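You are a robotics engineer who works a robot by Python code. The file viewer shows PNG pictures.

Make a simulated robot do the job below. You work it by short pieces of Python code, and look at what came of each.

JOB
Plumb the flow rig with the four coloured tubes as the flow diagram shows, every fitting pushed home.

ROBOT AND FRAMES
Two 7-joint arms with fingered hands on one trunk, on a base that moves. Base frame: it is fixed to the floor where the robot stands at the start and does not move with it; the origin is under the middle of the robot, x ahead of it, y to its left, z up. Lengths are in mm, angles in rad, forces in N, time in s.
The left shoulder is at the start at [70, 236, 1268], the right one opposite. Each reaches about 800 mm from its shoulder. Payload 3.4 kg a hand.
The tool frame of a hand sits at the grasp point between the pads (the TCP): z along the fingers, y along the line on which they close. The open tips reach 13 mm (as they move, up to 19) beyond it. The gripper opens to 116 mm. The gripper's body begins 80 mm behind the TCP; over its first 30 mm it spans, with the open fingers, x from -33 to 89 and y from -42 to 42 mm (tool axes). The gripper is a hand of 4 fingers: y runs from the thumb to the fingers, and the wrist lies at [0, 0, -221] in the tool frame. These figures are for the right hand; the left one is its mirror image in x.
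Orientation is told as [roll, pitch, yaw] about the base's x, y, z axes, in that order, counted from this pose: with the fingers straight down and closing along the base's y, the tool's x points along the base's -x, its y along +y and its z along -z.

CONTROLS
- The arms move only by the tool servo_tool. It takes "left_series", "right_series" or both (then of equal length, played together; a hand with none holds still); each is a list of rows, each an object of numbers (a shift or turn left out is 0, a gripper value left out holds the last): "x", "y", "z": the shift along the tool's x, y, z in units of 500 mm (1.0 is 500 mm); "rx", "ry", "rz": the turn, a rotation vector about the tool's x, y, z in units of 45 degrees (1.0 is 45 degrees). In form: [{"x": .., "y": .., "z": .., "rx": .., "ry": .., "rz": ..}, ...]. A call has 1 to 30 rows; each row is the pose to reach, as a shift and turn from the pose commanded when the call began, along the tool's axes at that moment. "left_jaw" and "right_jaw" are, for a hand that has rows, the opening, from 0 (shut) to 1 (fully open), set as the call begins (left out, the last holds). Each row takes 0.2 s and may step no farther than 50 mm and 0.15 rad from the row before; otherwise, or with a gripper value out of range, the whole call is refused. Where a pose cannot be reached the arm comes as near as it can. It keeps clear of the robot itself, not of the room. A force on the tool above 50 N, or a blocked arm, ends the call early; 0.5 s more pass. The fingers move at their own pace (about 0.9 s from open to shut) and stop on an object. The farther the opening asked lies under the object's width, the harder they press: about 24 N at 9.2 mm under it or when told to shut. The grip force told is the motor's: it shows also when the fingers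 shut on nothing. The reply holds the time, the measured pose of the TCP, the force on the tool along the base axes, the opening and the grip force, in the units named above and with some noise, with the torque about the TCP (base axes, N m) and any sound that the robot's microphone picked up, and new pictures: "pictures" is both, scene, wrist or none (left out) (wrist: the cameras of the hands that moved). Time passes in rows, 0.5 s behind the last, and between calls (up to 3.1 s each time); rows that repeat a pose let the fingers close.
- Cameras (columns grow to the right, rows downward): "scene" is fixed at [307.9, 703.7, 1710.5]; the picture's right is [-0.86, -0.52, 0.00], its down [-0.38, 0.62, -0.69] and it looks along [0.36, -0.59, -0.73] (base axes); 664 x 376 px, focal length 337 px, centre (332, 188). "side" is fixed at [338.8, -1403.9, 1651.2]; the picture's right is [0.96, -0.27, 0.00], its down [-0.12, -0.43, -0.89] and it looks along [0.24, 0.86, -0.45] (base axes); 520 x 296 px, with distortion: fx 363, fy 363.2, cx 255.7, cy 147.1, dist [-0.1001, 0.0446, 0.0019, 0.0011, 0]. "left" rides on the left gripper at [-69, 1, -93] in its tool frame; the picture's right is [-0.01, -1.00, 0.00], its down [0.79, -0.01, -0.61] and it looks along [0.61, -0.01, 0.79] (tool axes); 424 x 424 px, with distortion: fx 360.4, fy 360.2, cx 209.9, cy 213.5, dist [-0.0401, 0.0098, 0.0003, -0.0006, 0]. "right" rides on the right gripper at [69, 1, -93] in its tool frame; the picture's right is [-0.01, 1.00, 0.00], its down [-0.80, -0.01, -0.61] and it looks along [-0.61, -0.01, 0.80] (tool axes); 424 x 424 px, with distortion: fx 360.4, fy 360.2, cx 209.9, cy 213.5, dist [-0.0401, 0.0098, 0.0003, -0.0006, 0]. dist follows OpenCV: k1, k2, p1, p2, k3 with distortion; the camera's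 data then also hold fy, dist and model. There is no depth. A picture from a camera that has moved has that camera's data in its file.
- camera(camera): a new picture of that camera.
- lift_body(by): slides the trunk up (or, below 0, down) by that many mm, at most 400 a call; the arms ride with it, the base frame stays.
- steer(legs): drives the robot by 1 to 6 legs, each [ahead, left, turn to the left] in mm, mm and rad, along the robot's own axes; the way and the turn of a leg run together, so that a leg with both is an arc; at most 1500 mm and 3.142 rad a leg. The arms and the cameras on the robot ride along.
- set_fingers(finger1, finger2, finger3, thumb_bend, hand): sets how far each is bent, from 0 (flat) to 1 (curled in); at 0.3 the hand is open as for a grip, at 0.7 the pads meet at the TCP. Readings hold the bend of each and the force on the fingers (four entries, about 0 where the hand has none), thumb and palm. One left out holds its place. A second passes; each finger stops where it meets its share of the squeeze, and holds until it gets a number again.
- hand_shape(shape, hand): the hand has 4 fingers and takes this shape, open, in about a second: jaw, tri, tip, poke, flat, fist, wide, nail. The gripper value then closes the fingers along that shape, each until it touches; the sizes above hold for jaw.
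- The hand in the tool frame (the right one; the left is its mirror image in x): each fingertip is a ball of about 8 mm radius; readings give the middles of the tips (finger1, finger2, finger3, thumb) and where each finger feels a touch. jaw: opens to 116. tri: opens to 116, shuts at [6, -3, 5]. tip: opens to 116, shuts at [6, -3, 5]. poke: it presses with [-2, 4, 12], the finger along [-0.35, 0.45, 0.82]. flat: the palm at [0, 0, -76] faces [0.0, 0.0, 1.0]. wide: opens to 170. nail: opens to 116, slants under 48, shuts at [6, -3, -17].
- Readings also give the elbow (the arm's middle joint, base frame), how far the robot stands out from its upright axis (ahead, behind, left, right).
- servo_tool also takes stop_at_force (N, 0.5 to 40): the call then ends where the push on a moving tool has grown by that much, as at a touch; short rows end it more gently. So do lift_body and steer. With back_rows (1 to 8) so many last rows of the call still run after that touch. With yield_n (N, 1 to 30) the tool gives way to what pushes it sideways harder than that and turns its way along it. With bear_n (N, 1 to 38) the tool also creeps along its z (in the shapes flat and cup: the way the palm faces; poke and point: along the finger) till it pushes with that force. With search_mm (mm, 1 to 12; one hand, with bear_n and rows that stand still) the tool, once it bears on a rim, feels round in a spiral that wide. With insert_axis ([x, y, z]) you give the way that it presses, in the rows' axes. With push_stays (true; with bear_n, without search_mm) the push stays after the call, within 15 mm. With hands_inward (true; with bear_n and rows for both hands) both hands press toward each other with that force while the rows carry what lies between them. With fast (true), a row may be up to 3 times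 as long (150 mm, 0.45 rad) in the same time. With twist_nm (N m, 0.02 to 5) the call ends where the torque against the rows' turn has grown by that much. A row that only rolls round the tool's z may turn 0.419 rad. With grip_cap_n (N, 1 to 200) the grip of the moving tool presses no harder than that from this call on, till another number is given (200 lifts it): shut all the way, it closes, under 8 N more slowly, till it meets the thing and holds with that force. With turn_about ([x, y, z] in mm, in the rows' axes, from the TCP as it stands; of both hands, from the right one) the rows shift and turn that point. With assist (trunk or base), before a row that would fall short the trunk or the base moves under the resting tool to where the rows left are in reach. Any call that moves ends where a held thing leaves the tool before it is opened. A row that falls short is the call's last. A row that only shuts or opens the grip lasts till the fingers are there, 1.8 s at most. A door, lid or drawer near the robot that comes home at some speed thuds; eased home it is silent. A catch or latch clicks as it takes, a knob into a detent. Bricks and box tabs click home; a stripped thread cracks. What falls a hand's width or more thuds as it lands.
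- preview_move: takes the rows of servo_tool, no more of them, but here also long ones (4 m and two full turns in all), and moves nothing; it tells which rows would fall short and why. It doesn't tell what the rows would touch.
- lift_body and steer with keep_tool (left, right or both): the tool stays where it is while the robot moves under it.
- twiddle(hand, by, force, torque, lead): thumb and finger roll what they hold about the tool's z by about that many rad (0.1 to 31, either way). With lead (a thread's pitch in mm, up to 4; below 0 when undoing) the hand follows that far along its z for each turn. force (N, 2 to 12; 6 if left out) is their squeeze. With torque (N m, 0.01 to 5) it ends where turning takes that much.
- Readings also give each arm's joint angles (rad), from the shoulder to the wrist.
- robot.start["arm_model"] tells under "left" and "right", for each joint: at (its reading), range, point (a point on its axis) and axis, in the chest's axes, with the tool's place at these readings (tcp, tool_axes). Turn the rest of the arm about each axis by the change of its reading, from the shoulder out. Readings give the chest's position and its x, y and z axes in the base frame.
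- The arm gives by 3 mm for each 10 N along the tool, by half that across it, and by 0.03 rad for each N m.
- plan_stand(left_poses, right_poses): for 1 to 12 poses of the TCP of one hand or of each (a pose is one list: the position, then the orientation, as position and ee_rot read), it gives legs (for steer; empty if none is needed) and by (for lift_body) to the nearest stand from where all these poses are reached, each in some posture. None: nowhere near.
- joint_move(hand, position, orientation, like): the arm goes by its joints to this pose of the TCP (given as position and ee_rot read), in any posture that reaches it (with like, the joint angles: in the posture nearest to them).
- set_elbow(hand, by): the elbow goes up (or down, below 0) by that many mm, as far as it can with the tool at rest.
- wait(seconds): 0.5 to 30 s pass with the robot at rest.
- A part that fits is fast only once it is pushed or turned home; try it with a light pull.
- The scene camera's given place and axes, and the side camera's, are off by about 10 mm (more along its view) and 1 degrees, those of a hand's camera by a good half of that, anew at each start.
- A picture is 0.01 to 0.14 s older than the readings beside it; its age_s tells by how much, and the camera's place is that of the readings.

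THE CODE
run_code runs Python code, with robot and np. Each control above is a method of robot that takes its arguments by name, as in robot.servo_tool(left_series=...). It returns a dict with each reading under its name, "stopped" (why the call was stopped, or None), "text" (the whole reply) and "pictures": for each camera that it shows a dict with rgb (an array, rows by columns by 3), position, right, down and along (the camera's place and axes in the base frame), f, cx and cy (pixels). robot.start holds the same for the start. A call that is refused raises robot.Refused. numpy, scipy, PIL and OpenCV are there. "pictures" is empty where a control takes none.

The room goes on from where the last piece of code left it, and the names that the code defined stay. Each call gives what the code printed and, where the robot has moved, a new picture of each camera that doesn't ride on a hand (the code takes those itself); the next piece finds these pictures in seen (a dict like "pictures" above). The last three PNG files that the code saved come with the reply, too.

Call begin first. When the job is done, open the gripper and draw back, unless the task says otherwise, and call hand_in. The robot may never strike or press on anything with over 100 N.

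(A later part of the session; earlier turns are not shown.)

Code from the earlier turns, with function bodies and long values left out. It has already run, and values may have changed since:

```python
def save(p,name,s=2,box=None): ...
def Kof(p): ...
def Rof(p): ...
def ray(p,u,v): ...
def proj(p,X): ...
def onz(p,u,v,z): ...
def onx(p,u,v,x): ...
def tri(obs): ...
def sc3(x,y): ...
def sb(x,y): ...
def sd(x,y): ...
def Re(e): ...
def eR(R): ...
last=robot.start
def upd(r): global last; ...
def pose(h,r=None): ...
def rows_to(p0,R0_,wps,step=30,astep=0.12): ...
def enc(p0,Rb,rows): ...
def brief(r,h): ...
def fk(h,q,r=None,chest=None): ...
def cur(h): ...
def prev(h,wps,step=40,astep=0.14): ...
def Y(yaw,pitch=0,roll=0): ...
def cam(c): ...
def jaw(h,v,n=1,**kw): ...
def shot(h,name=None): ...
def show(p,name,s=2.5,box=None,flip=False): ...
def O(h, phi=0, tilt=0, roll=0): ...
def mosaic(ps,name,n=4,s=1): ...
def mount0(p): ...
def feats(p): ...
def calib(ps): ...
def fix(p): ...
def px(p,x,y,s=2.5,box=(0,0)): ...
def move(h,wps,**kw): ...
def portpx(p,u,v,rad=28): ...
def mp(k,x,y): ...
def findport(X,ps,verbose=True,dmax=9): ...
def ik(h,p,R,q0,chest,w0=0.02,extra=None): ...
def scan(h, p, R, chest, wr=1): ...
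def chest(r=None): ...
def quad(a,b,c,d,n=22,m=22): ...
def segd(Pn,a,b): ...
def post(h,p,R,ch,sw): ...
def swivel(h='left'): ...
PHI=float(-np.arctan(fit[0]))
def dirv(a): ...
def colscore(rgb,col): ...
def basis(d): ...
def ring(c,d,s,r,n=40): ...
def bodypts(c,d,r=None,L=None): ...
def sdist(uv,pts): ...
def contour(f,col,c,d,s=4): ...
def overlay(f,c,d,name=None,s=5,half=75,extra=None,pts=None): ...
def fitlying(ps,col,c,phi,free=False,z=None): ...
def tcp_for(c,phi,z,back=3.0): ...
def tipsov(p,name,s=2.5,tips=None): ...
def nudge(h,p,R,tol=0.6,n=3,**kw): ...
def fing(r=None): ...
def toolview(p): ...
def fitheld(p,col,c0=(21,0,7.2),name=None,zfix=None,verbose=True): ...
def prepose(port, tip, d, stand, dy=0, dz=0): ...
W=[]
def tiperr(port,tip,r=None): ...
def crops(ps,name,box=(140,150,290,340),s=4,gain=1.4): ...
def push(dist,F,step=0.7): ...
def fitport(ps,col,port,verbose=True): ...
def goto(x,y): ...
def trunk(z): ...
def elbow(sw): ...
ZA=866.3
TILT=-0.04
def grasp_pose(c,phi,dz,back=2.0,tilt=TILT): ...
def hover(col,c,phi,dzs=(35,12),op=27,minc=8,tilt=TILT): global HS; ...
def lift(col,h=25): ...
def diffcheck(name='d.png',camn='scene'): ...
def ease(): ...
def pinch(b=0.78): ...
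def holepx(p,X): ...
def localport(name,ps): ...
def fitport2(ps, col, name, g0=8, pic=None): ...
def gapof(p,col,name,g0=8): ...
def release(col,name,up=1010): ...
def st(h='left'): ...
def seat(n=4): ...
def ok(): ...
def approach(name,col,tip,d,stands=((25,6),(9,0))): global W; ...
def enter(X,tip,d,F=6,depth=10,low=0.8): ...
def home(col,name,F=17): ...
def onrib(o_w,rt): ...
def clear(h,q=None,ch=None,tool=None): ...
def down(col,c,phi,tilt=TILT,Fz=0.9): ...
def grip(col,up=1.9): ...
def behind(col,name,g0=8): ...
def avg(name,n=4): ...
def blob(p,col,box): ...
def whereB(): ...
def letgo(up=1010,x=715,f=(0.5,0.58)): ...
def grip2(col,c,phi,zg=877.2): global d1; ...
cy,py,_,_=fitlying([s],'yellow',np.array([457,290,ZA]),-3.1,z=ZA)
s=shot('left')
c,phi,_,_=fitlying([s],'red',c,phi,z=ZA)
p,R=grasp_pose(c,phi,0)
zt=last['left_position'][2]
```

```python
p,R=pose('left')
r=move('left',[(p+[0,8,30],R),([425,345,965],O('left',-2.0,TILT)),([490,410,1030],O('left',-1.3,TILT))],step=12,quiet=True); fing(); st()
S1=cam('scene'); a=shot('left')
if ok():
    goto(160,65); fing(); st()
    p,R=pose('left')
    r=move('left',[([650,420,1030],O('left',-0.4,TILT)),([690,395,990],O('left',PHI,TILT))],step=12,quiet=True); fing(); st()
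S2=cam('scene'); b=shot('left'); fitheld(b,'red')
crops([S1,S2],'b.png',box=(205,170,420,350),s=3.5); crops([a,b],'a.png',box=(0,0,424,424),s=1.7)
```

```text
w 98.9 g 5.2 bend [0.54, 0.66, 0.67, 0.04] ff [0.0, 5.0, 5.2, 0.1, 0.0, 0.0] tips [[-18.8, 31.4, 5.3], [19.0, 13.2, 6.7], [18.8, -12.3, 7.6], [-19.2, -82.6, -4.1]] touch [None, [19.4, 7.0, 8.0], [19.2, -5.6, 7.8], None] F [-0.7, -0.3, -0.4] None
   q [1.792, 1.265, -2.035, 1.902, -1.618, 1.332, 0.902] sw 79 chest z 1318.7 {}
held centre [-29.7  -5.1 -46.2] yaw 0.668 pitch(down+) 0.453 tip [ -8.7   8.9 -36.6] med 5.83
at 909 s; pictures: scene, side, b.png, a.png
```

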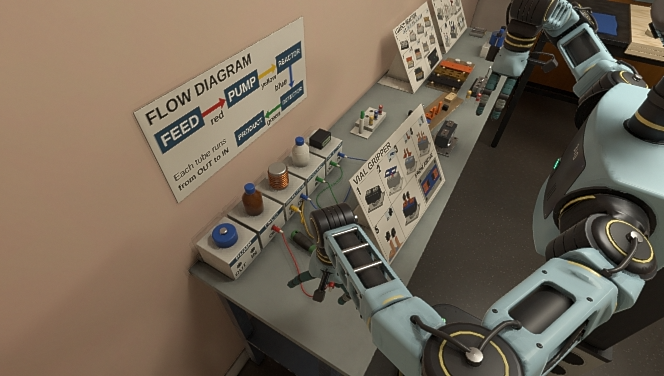

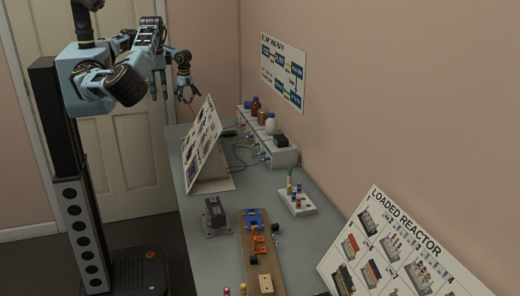

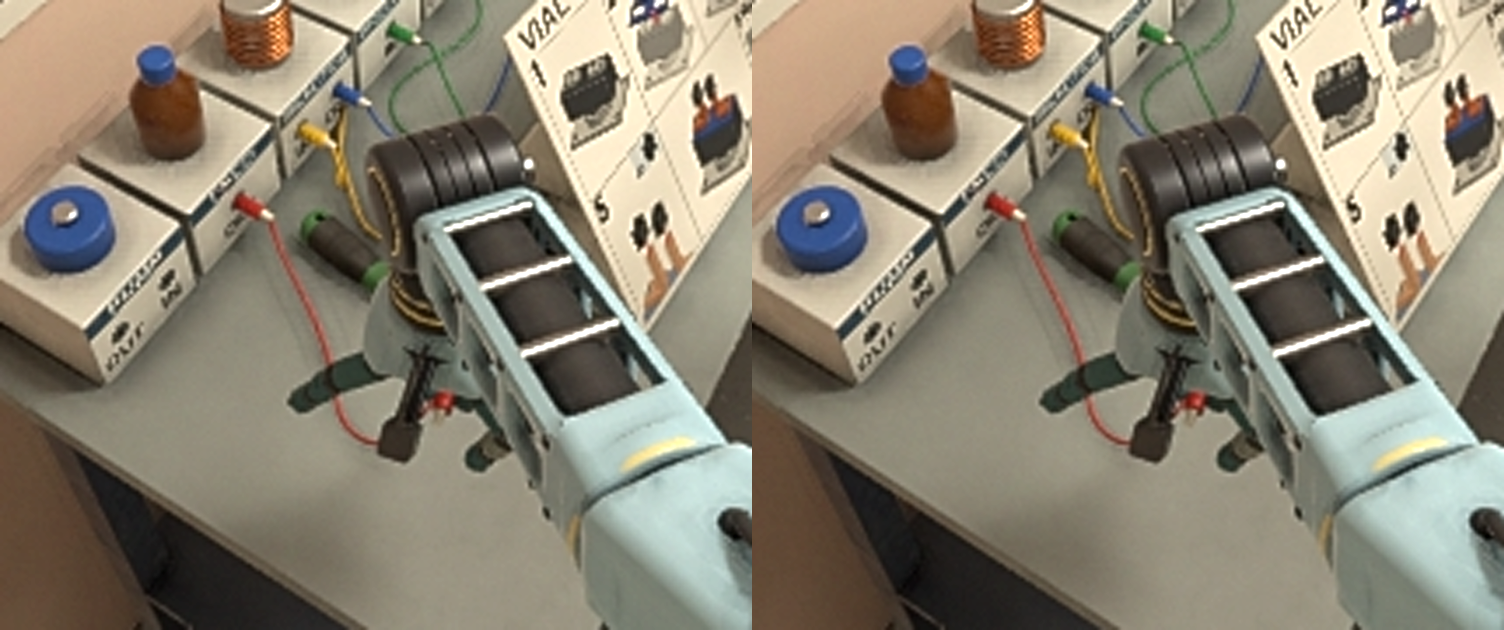

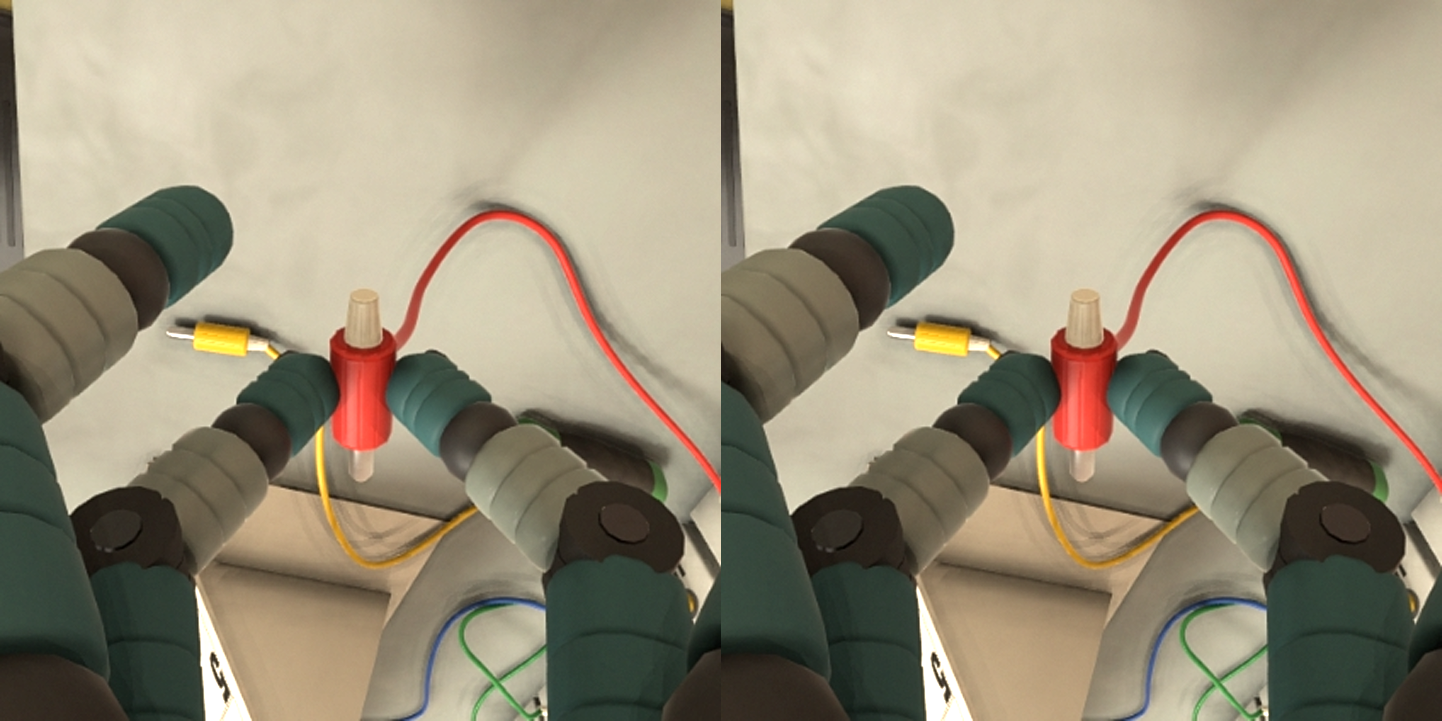

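```python
r=move('left',[([490,430,990],O('left',-0.7,TILT)),([510,435,960],O('left',-0.2,TILT))],step=12,quiet=True); fing(); st()
a=shot('left')
if min(last['left_finger forces'][1:3])>4:
    goto(160,65); fing(); st()
    r=move('left',[([660,410,945],O('left',PHI,TILT)),([680,385,940],O('left',PHI,TILT))],step=10,quiet=True); fing(); st()
S2=cam('scene'); b=shot('left'); fitheld(b,'red')
crops([S2],'b.png',box=(205,170,420,350),s=4); crops([a,b],'a.png',box=(0,0,424,424),s=1.7)
```

```text
w 98.9 g 5.2 bend [0.54, 0.66, 0.67, 0.04] ff [0.0, 4.8, 5.1, 0.0, 0.1, 0.1] tips [[-18.8, 31.4, 5.3], [19.0, 13.2, 6.7], [18.8, -12.3, 7.6], [-19.2, -82.6, -4.1]] touch [None, [19.1, 6.3, 8.3], [19.2, -6.3, 7.8], None] F [-0.3, 0.1, 0.5] None
   q [1.611, 1.152, -2.051, 1.644, -1.581, 1.166, 1.862] sw 72 chest z 1322.0 {}
base [165.6, 63.0, -0.003] L [615.0, 437.1, 962.2] None
   w 98.9 g 5.3 bend [0.54, 0.66, 0.67, 0.04] ff [0.0, 5.0, 5.1, 0.0, 0.1, 0.0] tips [[-18.8, 31.4, 5.3], [19.0, 13.2, 6.7], [18.8, -12.3, 7.6], [-19.2, -82.6, -4.1]] touch [None, [19.5, 6.7, 7.4], [18.8, -5.6, 8.3], None] F [0.6, 0.7, 0.3] None
   q [1.613, 1.152, -2.051, 1.644, -1.58, 1.168, 1.861] sw 72 chest z 1320.7 {}
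   w 98.9 g 5.0 bend [0.54, 0.66, 0.67, 0.04] ff [0.1, 4.9, 5.2, 0.0, 0.0, 0.0] tips [[-18.8, 31.4, 5.3], [19.0, 13.2, 6.7], [18.8, -12.3, 7.6], [-19.2, -82.6, -4.1]] touch [None, [18.9, 6.5, 7.1], [19.0, -6.0, 8.0], None] F [-0.6, -0.4, -0.2] None
   q [1.501, 0.84, -1.99, 1.328, -1.482, 1.138, 2.061] sw 70 chest z 1321.7 {'mods': ('hand', 74), 'bottles': ('hand', 94)}
held centre [21.4  0.5 10.3] yaw 0.018 pitch(down+) 0.000 tip [48.4  1.  10.4] med 0.38
at 917 s; pictures: scene, side, b.png, a.png
```

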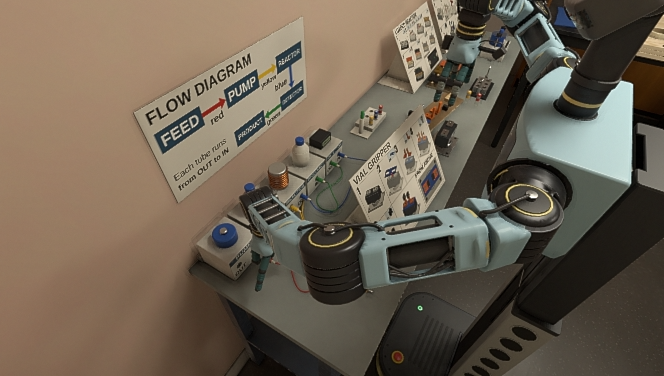

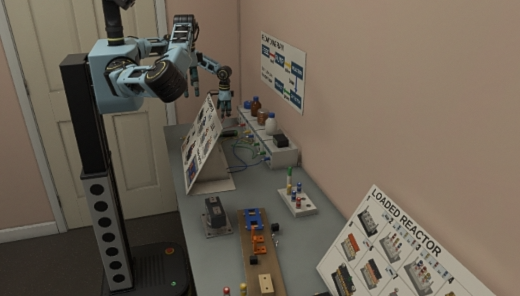

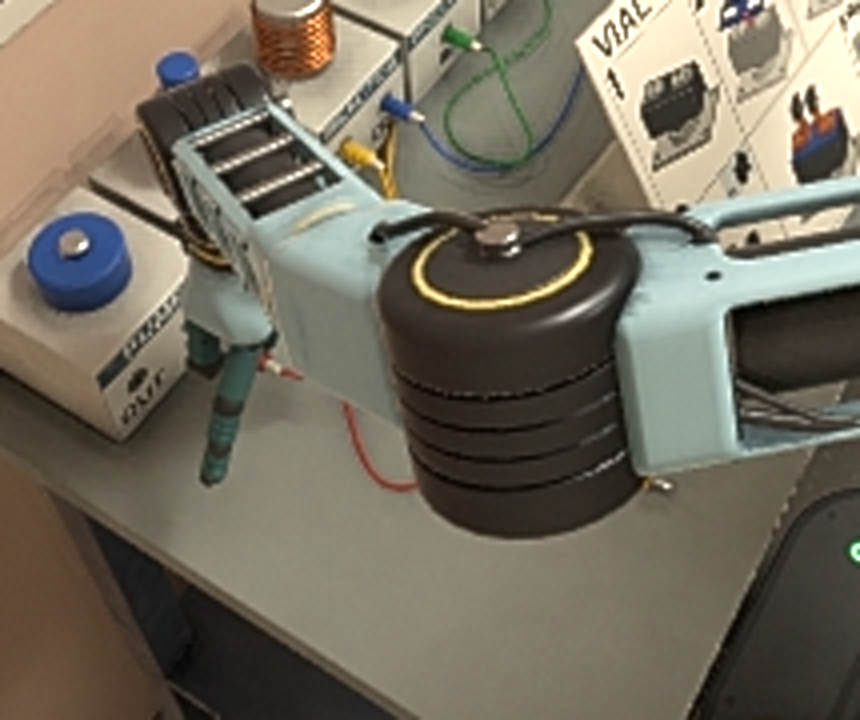

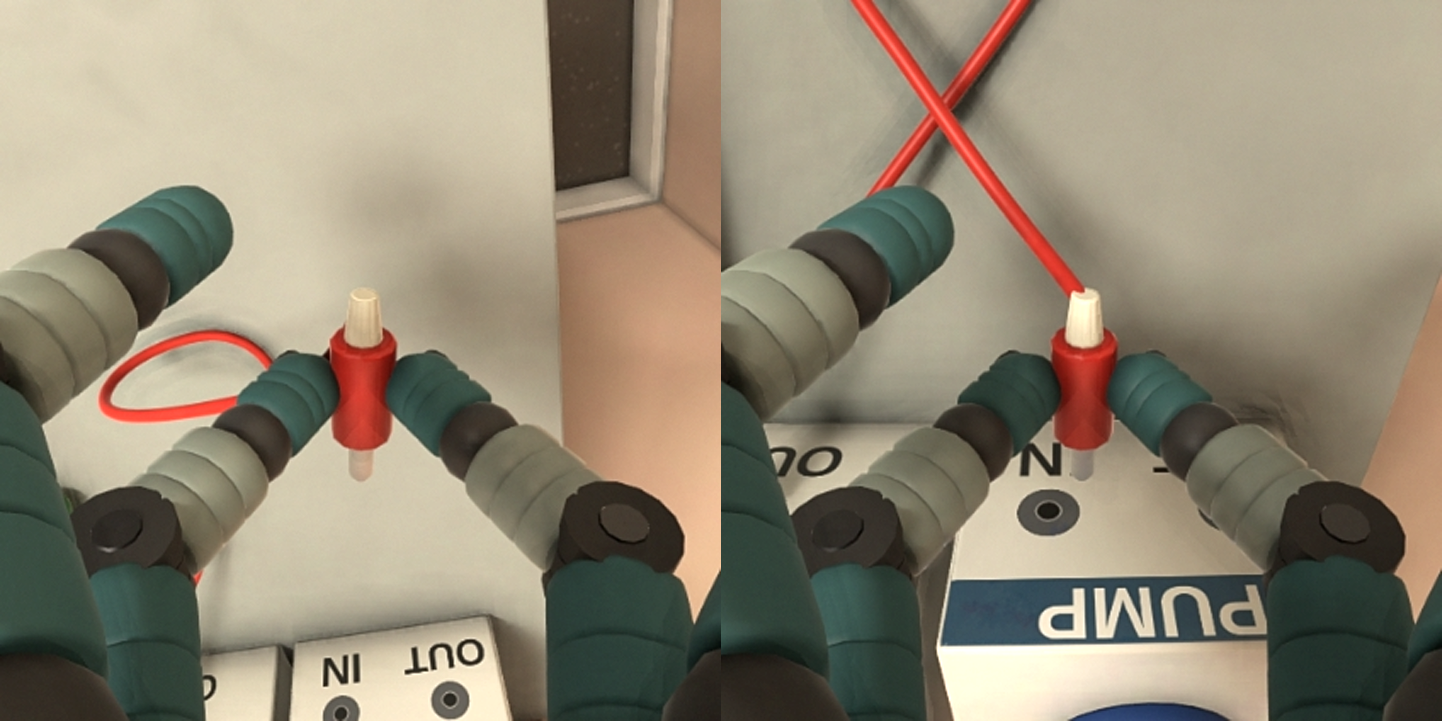

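```python
upd(robot.set_fingers(hand='left',thumb_bend=0.5)); fing(); elbow(60)
d=np.array([1,0.012,-0.02]); d/=np.linalg.norm(d); tip=np.array([49,0.8,9.0])
X=approach('Pin','red',tip,d)
crops(W,'b.png',box=(110,100,330,370),s=3)
```

```text
w 59.9 g 5.2 bend [0.54, 0.66, 0.67, 0.4] ff [0.0, 4.9, 5.1, 0.0, 0.1, 0.0] tips [[-18.8, 31.4, 5.3], [19.0, 13.2, 6.7], [18.8, -12.3, 7.6], [-18.8, -44.0, 6.4]] touch [None, [19.4, 6.7, 7.8], [18.7, -6.1, 7.9], None] F [0.3, 0.4, 0.3] [0.04, 0.1, -0.12]
   w 59.9 g 4.9 bend [0.54, 0.66, 0.67, 0.41] ff [0.1, 5.0, 5.2, 0.1, 0.0, 0.0] tips [[-18.8, 31.4, 5.3], [19.0, 13.2, 6.7], [18.8, -12.3, 7.6], [-18.8, -44.0, 6.4]] touch [None, [19.8, 6.9, 8.4], [19.0, -5.9, 7.8], None] F [-0.2, -0.8, -0.2] [0.13, -0.07, -0.33]
   q [1.513, 0.686, -2.135, 1.143, -1.333, 1.021, 2.004] sw 62 chest z 1324.8 {'mods': ('hand', 42), 'bottles': ('hand', 70)}
   port [766.6 376.1 906.1] score 56
   port [766.7 374.1 906.7] score 48
prior [766.6 376.1 906.1]
held centre [21.8  0.6 10.9] yaw 0.025 pitch(down+) -0.036 tip [48.8  1.3  9.9] med 0.45
tiperr [-9.6  1.2  1.8]
at 923 s; pictures: scene, side, a.png, b.png
```

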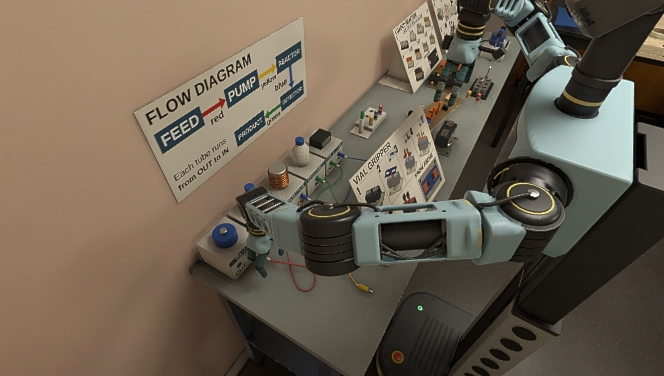

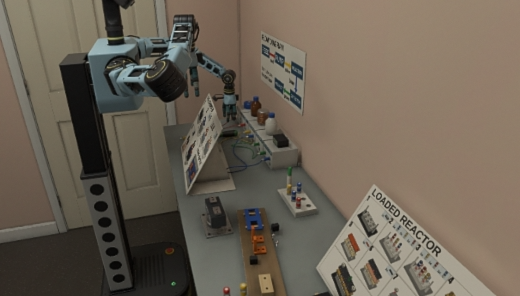

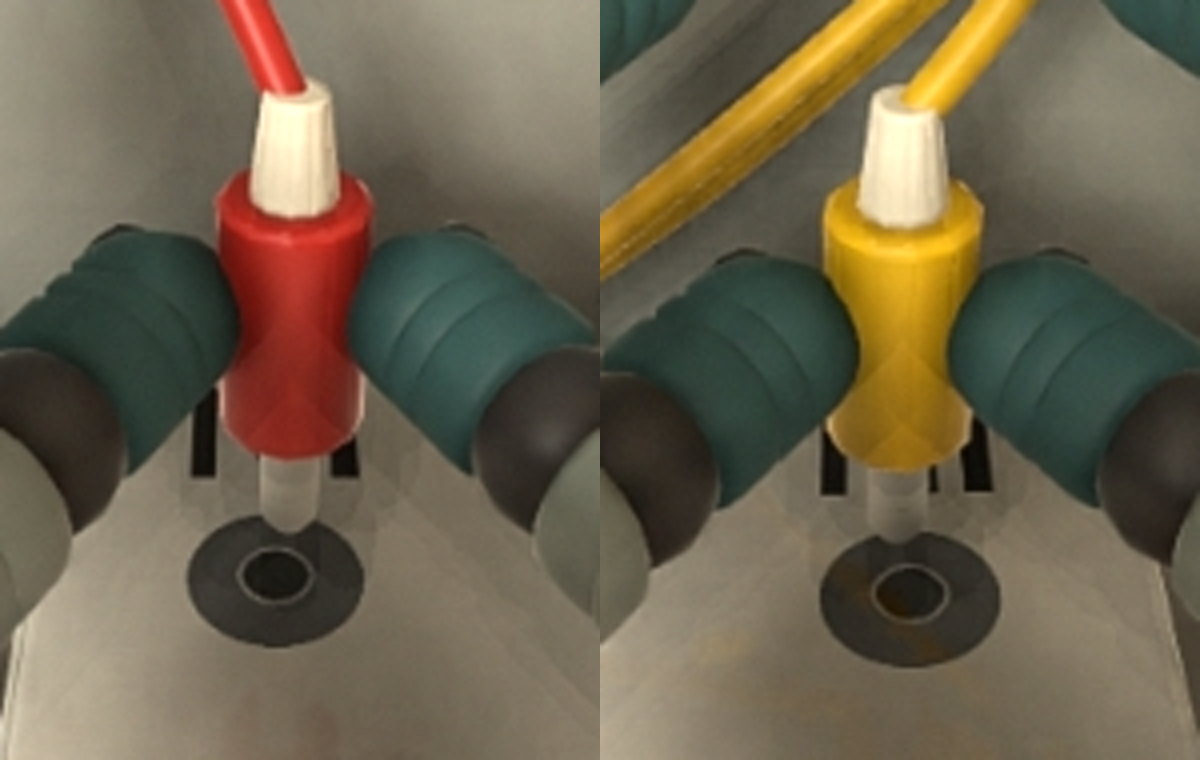

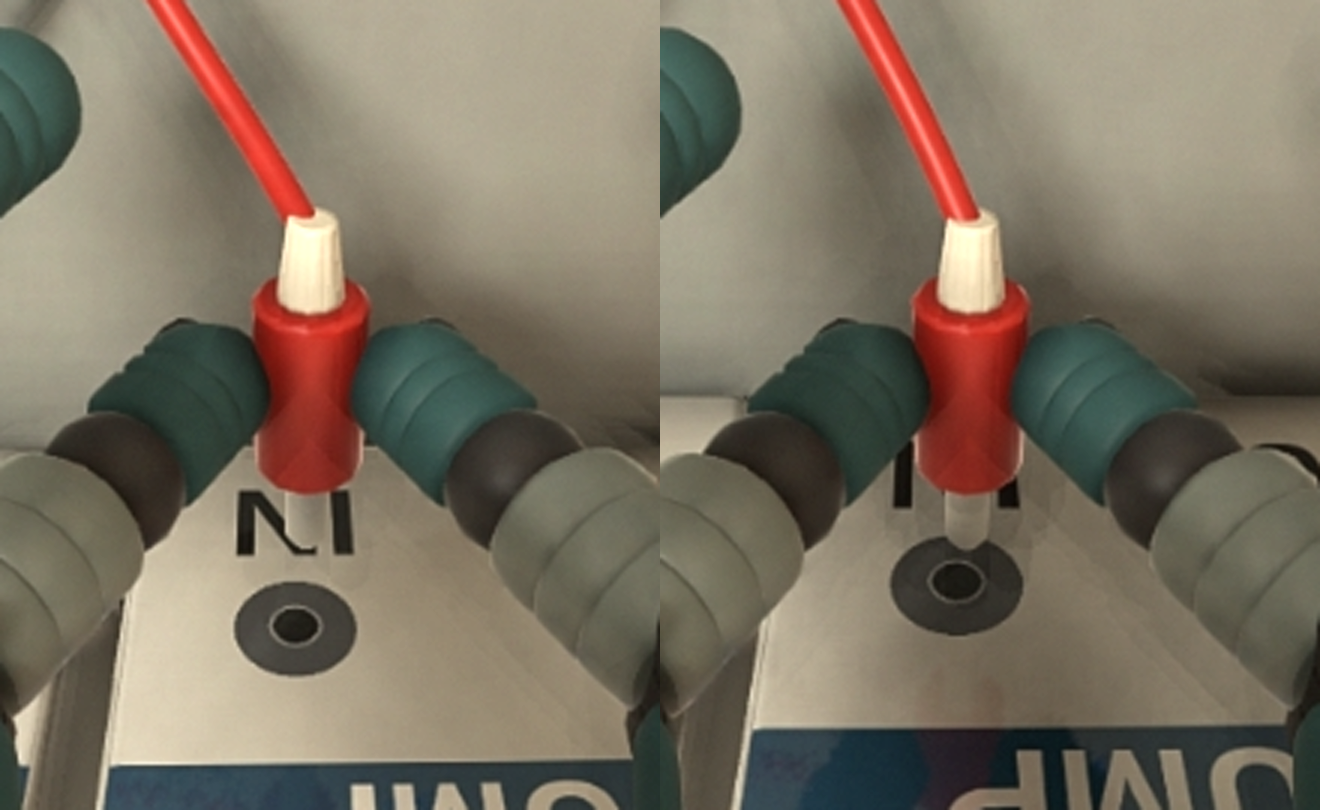

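```python
X[1]=374.7
b=enter(X,tip,d,F=6,depth=10)
```

```text
pre [-3.4  3.2 -1.4]
left t 927.5 pos [723.8, 371.8, 912.6] rot [-0.005, -0.026, -3.108] F [-3.9, 0.9, 1.3] w 59.9 g 5.4 stop stopped in row 14 (left hand): the force on the tool changed by as much as was asked; the commanded pose now lies on the row's line, as far along as the tool got 
   w 59.9 g 5.4 bend [0.54, 0.66, 0.66, 0.41] ff [0.1, 4.6, 6.4, 0.1, 0.1, 0.1] tips [[-18.8, 31.4, 5.3], [18.5, 12.2, 6.8], [18.8, -12.3, 7.6], [-18.8, -44.0, 6.4]] touch [None, [17.5, 5.7, 7.8], [18.7, -7.6, 8.2], None] F [-3.9, 0.9, 1.3] None
   in [ 5.8 -2.1 -4. ]
   w 59.9 g 6.1 bend [0.54, 0.66, 0.66, 0.41] ff [0.1, 4.7, 6.3, 0.1, 0.0, 0.0] tips [[-18.8, 31.4, 5.3], [18.5, 12.2, 6.8], [18.8, -12.3, 7.6], [-18.8, -44.0, 6.4]] touch [None, [17.6, 5.5, 8.3], [19.4, -6.2, 7.1], None] F [-3.2, 1.0, 1.5] [-3.1, 0.73, 1.15]
at 928 s; pictures: scene, side, a.png
```

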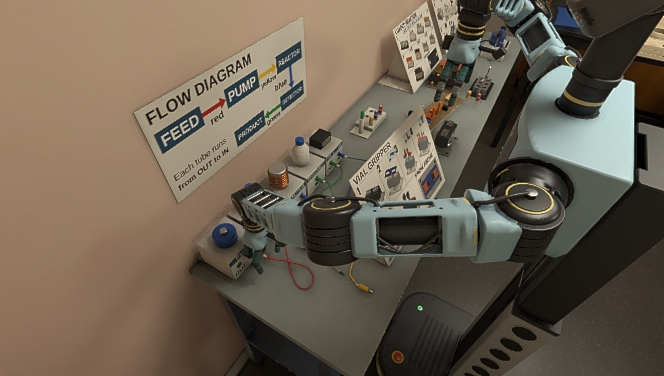

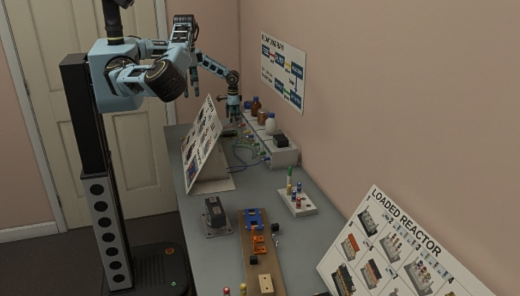

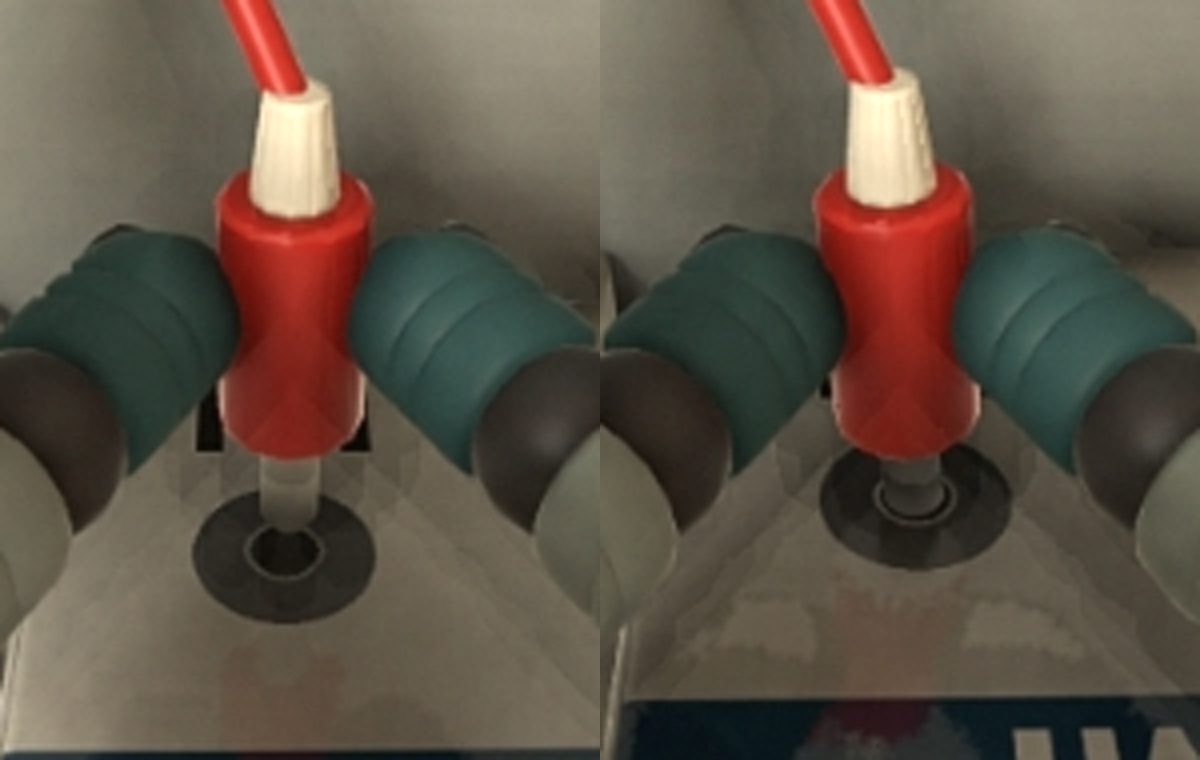

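```python
v=pose('left')[1].T@np.array([0,1.5,1.6])
r=upd(robot.servo_tool(left_series=[dict(x=v[0]/500,y=v[1]/500,z=v[2]/500)]*3)); fing()
r=push(4,4,step=0.6); fing(); print(tiperr(X,tip)); b2=shot('left'); crops([b,b2],'a.png')
```

```text
w 59.9 g 5.0 bend [0.54, 0.66, 0.66, 0.41] ff [0.0, 4.9, 5.2, 0.0, 0.1, 0.0] tips [[-18.8, 31.4, 5.3], [18.5, 12.2, 6.8], [18.8, -12.3, 7.6], [-18.8, -44.0, 6.4]] touch [None, [17.7, 6.1, 7.7], [18.8, -7.1, 7.2], None] F [-1.6, 0.4, 0.4] [-2.33, 0.24, -0.05]
push: moved 2.5 F [-1.0, -0.6, -0.3] None stopped in row 7 (left hand): the force on the tool changed by as much []
   w 59.9 g 4.9 bend [0.54, 0.66, 0.66, 0.41] ff [0.1, 4.8, 5.1, 0.0, 0.0, 0.1] tips [[-18.8, 31.4, 5.3], [18.5, 12.2, 6.8], [18.8, -12.3, 7.6], [-18.8, -44.0, 6.4]] touch [None, [18.0, 6.1, 8.3], [19.3, -8.3, 7.9], None] F [-1.0, -0.6, -0.3] None
[ 8.1 -1.1 -1.1]
at 931 s; pictures: scene, side, a.png
```

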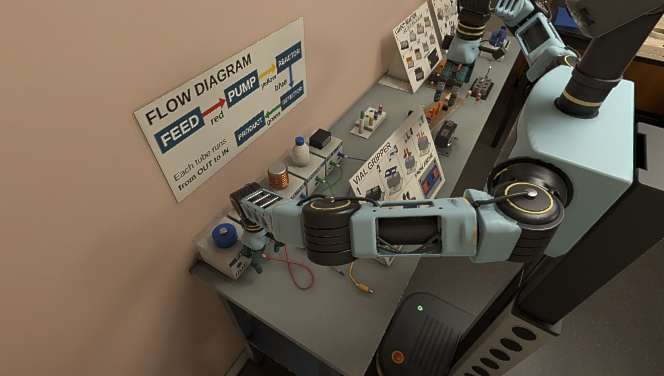

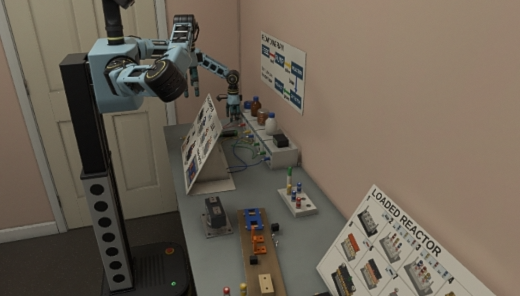

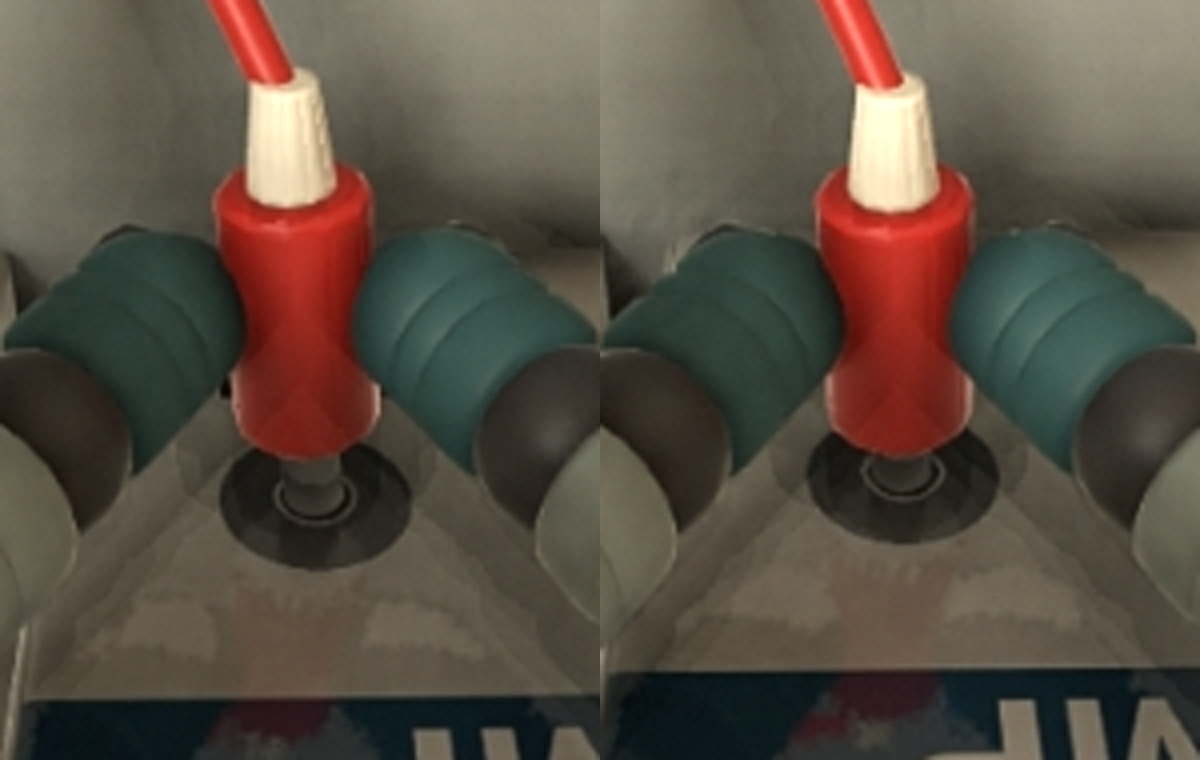

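```python
r=push(2,5,step=0.7); fing()
home('red','Pin')
```

```text
push: moved 0.5 F [-3.7, 0.9, 0.7] [-3.08, 0.16, 0.01]  []
   w 59.9 g 5.4 bend [0.54, 0.66, 0.66, 0.41] ff [0.0, 4.9, 5.3, 0.0, 0.0, 0.0] tips [[-18.8, 31.4, 5.3], [18.5, 12.2, 6.8], [18.8, -12.3, 7.6], [-18.8, -44.0, 6.4]] touch [None, [17.4, 5.6, 8.1], [18.5, -7.3, 7.8], None] F [-3.7, 0.9, 0.7] [-3.08, 0.16, 0.01]
port [766.6 376.1 904.4] score 25 gap 8.0 yaw 0.039 med 1.31
   nudge err [-0.4  0.8  0.7] [-1. -1. -5.] F [0.1, -0.6, -0.2] 
   w 47.3 g 4.2 bend [0.54, 0.69, 0.7, 0.54] ff [0.0, 2.5, 5.8, 0.0, 0.1, 0.0] tips [[-18.8, 31.4, 5.3], [19.3, 9.8, 5.3], [18.5, -8.4, 4.1], [-19.0, -31.1, 4.4]] touch [None, [19.0, 3.5, 4.4], [20.4, -2.6, 3.9], None] F [-0.8, -0.6, -0.2] [-0.46, 0.06, -0.21]
   q [1.499, 0.695, -2.135, 1.168, -1.36, 0.99, 2.011] sw 62 chest z 1324.6 {'mods': ('hand', 41), 'bottles': ('hand', 74)}
push: moved 13.1 F [-16.4, 0.1, -0.2] [-16.04, 0.24, -0.02]  ['heard: snap']
   w 47.3 g 10.9 bend [0.54, 0.7, 0.69, 0.54] ff [0.0, 9.9, 11.8, 0.0, 0.0, 0.0] tips [[-18.8, 31.4, 5.3], [18.6, 8.4, 4.9], [19.4, -9.4, 5.6], [-19.0, -31.1, 4.4]] touch [None, [21.7, 3.4, 3.9], [22.0, -6.5, 4.9], None] F [-16.4, 0.1, -0.2] [-16.04, 0.24, -0.02]
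left t 943.3 pos [717.6, 374.8, 909.5] rot [0.0, -0.01, -3.132] F [-16.4, 0.1, -0.2] w 47.3 g 10.9 stop None 
tcp from face -49.0
at 944 s; pictures: scene, side, a.png
```

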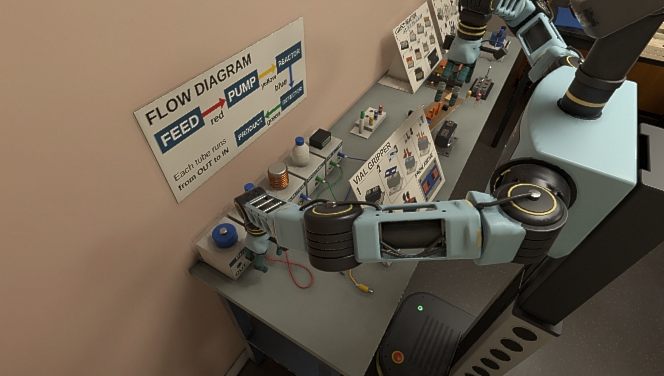

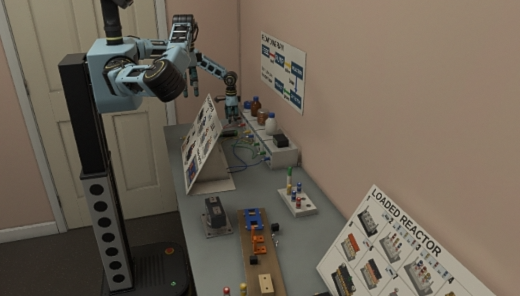

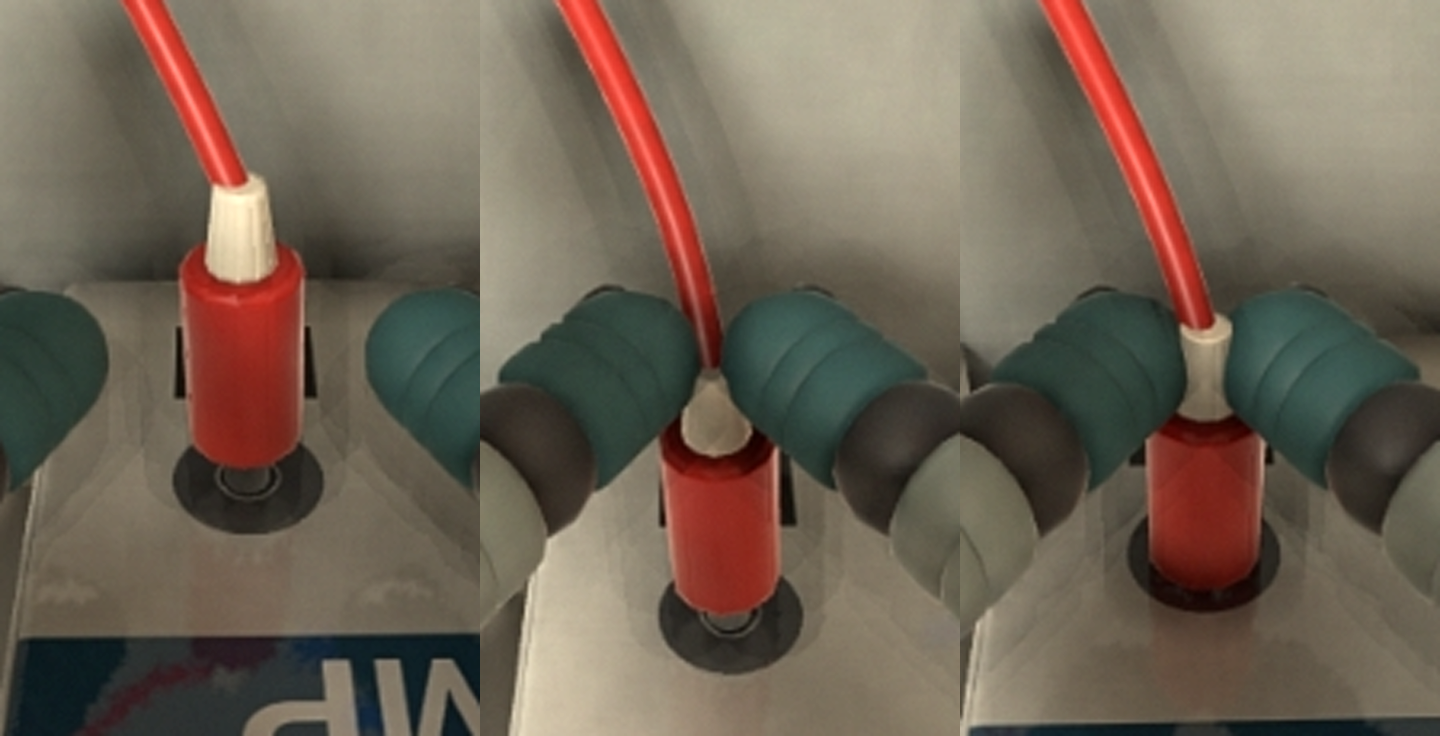

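```python
letgo(up=1020,x=700)
if pose('left')[0][2]>1000:
    r=move('left',[([650,380,1040],O('left',-1.0)),([600,360,1030],O('left',-2.2))],step=20,jaw=25/116,quiet=True); st()
    goto(75,60); st()
    r=move('left',[([490,315,1000],O('left',-3.0,TILT))],step=15,quiet=True); st()
    s=shot('left'); show(s,'b.png',2)
    c,phi,_,_=fitlying([s],'yellow',cy,py,z=ZA)
```

```text
w 58.6 g 0.0 bend [0.5, 0.58, 0.58, 0.5] ff [0.0, 0.0, 0.0, 0.0, 0.0, 0.0] tips [[-19.1, 37.1, 4.7], [20.0, 24.5, 3.0], [19.0, -26.1, 4.7], [-19.6, -37.2, 4.5]] touch None F [-0.5, -0.6, -1.2] [-2.08, 0.02, 0.24]
   w 58.6 g 0.1 bend [0.5, 0.57, 0.57, 0.5] ff [0.0, 0.0, 0.1, 0.0, 0.0, 0.0] tips [[-19.1, 37.1, 4.7], [19.2, 25.1, 3.7], [19.5, -27.1, 3.7], [-19.6, -37.2, 4.5]] touch None F [-0.9, 0.0, -0.2] None
left t 949.8 pos [700.9, 375.6, 1020.5] rot [0.002, -0.001, -3.129] F [-1.0, -0.3, -0.3] w 58.6 g 0.0 stop None 
   q [1.744, 0.84, -2.094, 1.396, -1.377, 1.204, 2.075] sw 69 chest z 1324.0 {'bottles': ('hand', 92)}
   q [1.861, 1.141, -2.14, 1.936, -1.574, 1.244, 0.134] sw 75 chest z 1324.4 {'easel': ('hand', 125)}
base [68.1, 55.9, 0.001] L [509.8, 359.3, 1027.2] None
   q [1.861, 1.14, -2.14, 1.936, -1.574, 1.243, 0.136] sw 75 chest z 1324.1 {'easel': ('knuckle', 107)}
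   q [1.796, 1.068, -2.164, 2.042, -1.7, 1.148, -0.457] sw 73 chest z 1324.2 {'easel': ('knuckle', 60)}
fit [454.8 292.7 866.3] phi -3.046 r 7.00 L 26.00 med 0.55
at 960 s; pictures: scene, side, a.png, b.png
```

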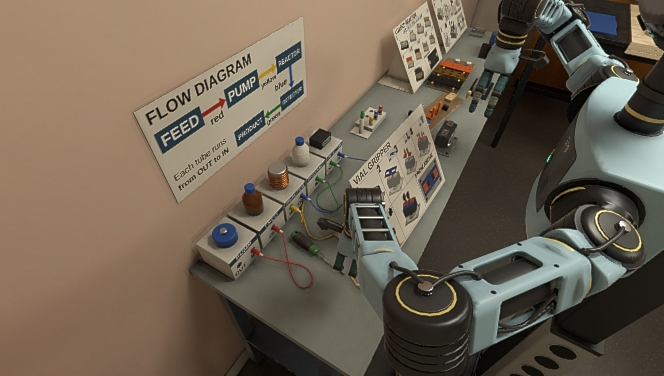

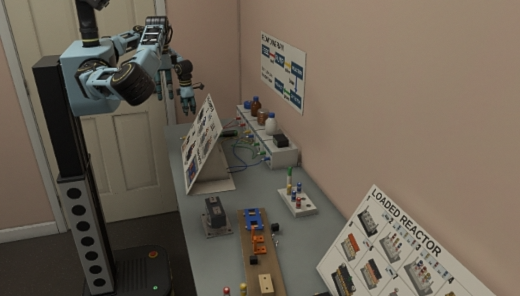

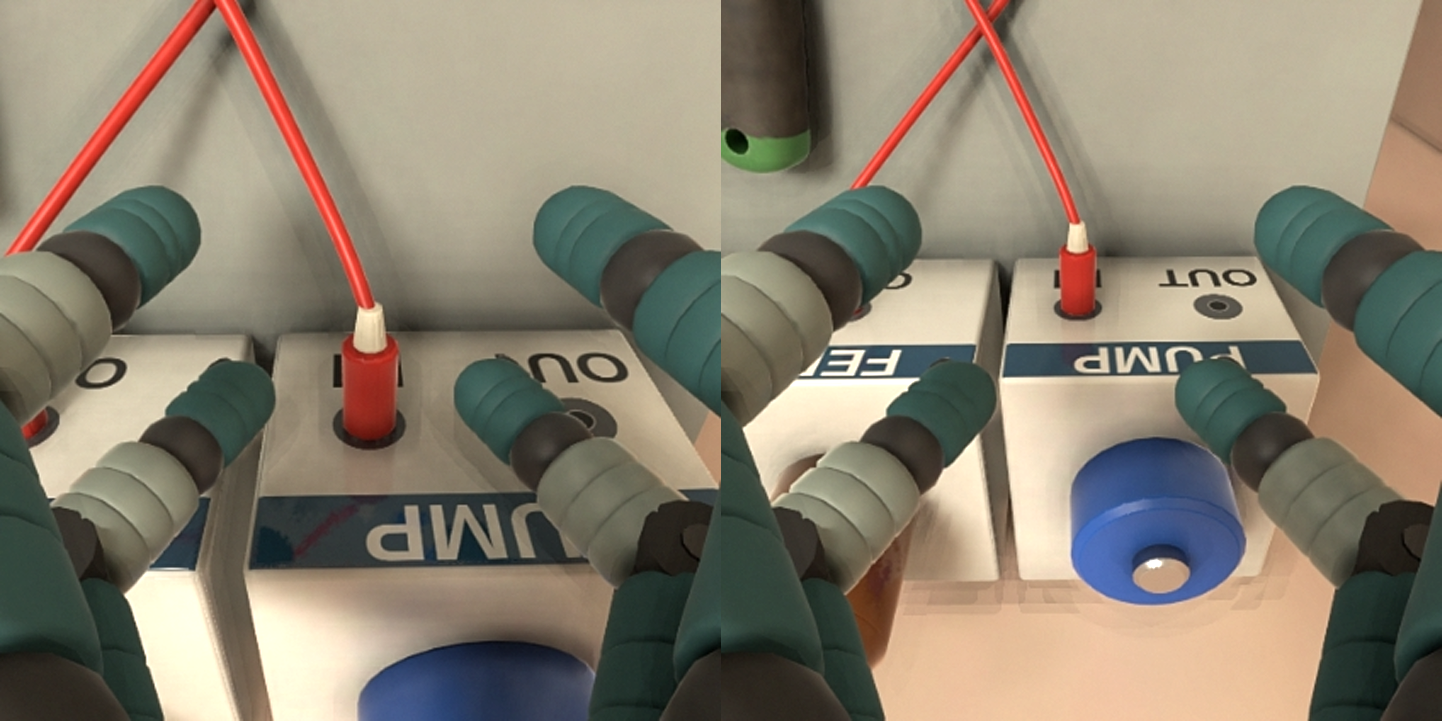

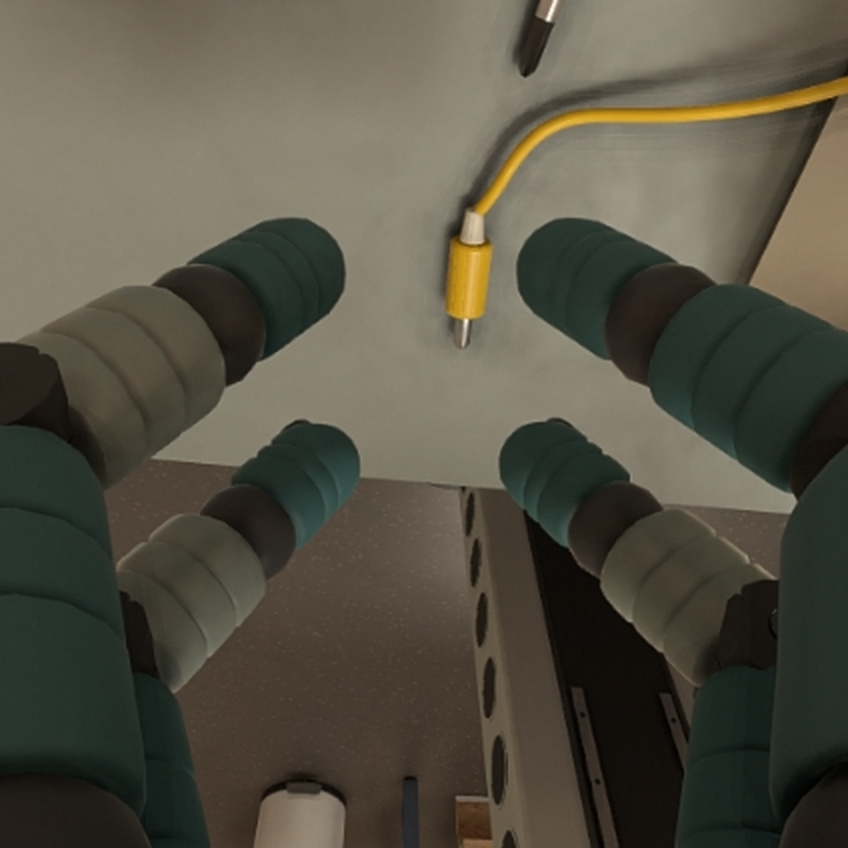

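```python
c,phi=hover('yellow',c,phi,dzs=(45,14),op=25)
upd(robot.set_fingers(hand='left',finger1=0.54,thumb_bend=0.54)); fing()
s=shot('left'); show(s,'a.png',2)
p,R=grasp_pose(c,phi,0); print([ (p+R@np.array(t)).round(0) for t in last['left_fingertips']])
```

```text
left t 961.7 pos [474.1, 293.4, 920.1] rot [-0.003, -0.038, 0.096] F [0.7, 0.7, 0.1] w 24.6 g 0.0 stop None 
   q [1.611, 0.953, -2.204, 1.976, -1.854, 0.995, -0.372] sw 70 chest z 1319.0 {'easel': ('knuckle', 37)}
fit [454.5 291.3 866.3] phi -3.065 r 7.00 L 26.00 med 0.77
left t 963.2 pos [475.6, 294.3, 886.6] rot [0.003, -0.039, 0.077] F [-0.1, 0.6, 1.0] w 24.6 g 0.0 stop None 
   q [1.484, 0.916, -2.161, 1.894, -1.916, 0.958, -0.386] sw 70 chest z 1319.1 {'easel': ('knuckle', 35)}
fit [454.9 291.5 866.3] phi -3.054 r 7.00 L 26.00 med 1.48
   w 47.1 g 0.1 bend [0.54, 0.62, 0.61, 0.54] ff [0.1, 0.1, 0.0, 0.0, 0.0, 0.0] tips [[-19.2, 30.9, 5.2], [19.2, 20.5, 5.7], [19.6, -20.1, 5.1], [-19.5, -31.0, 5.9]] touch None F [0.1, 0.5, -0.1] [0.06, 0.02, -0.2]
[array([492., 326., 870.]), array([455., 312., 868.]), array([458., 272., 868.]), array([498., 264., 869.])]
at 965 s; pictures: scene, side, a.png
```

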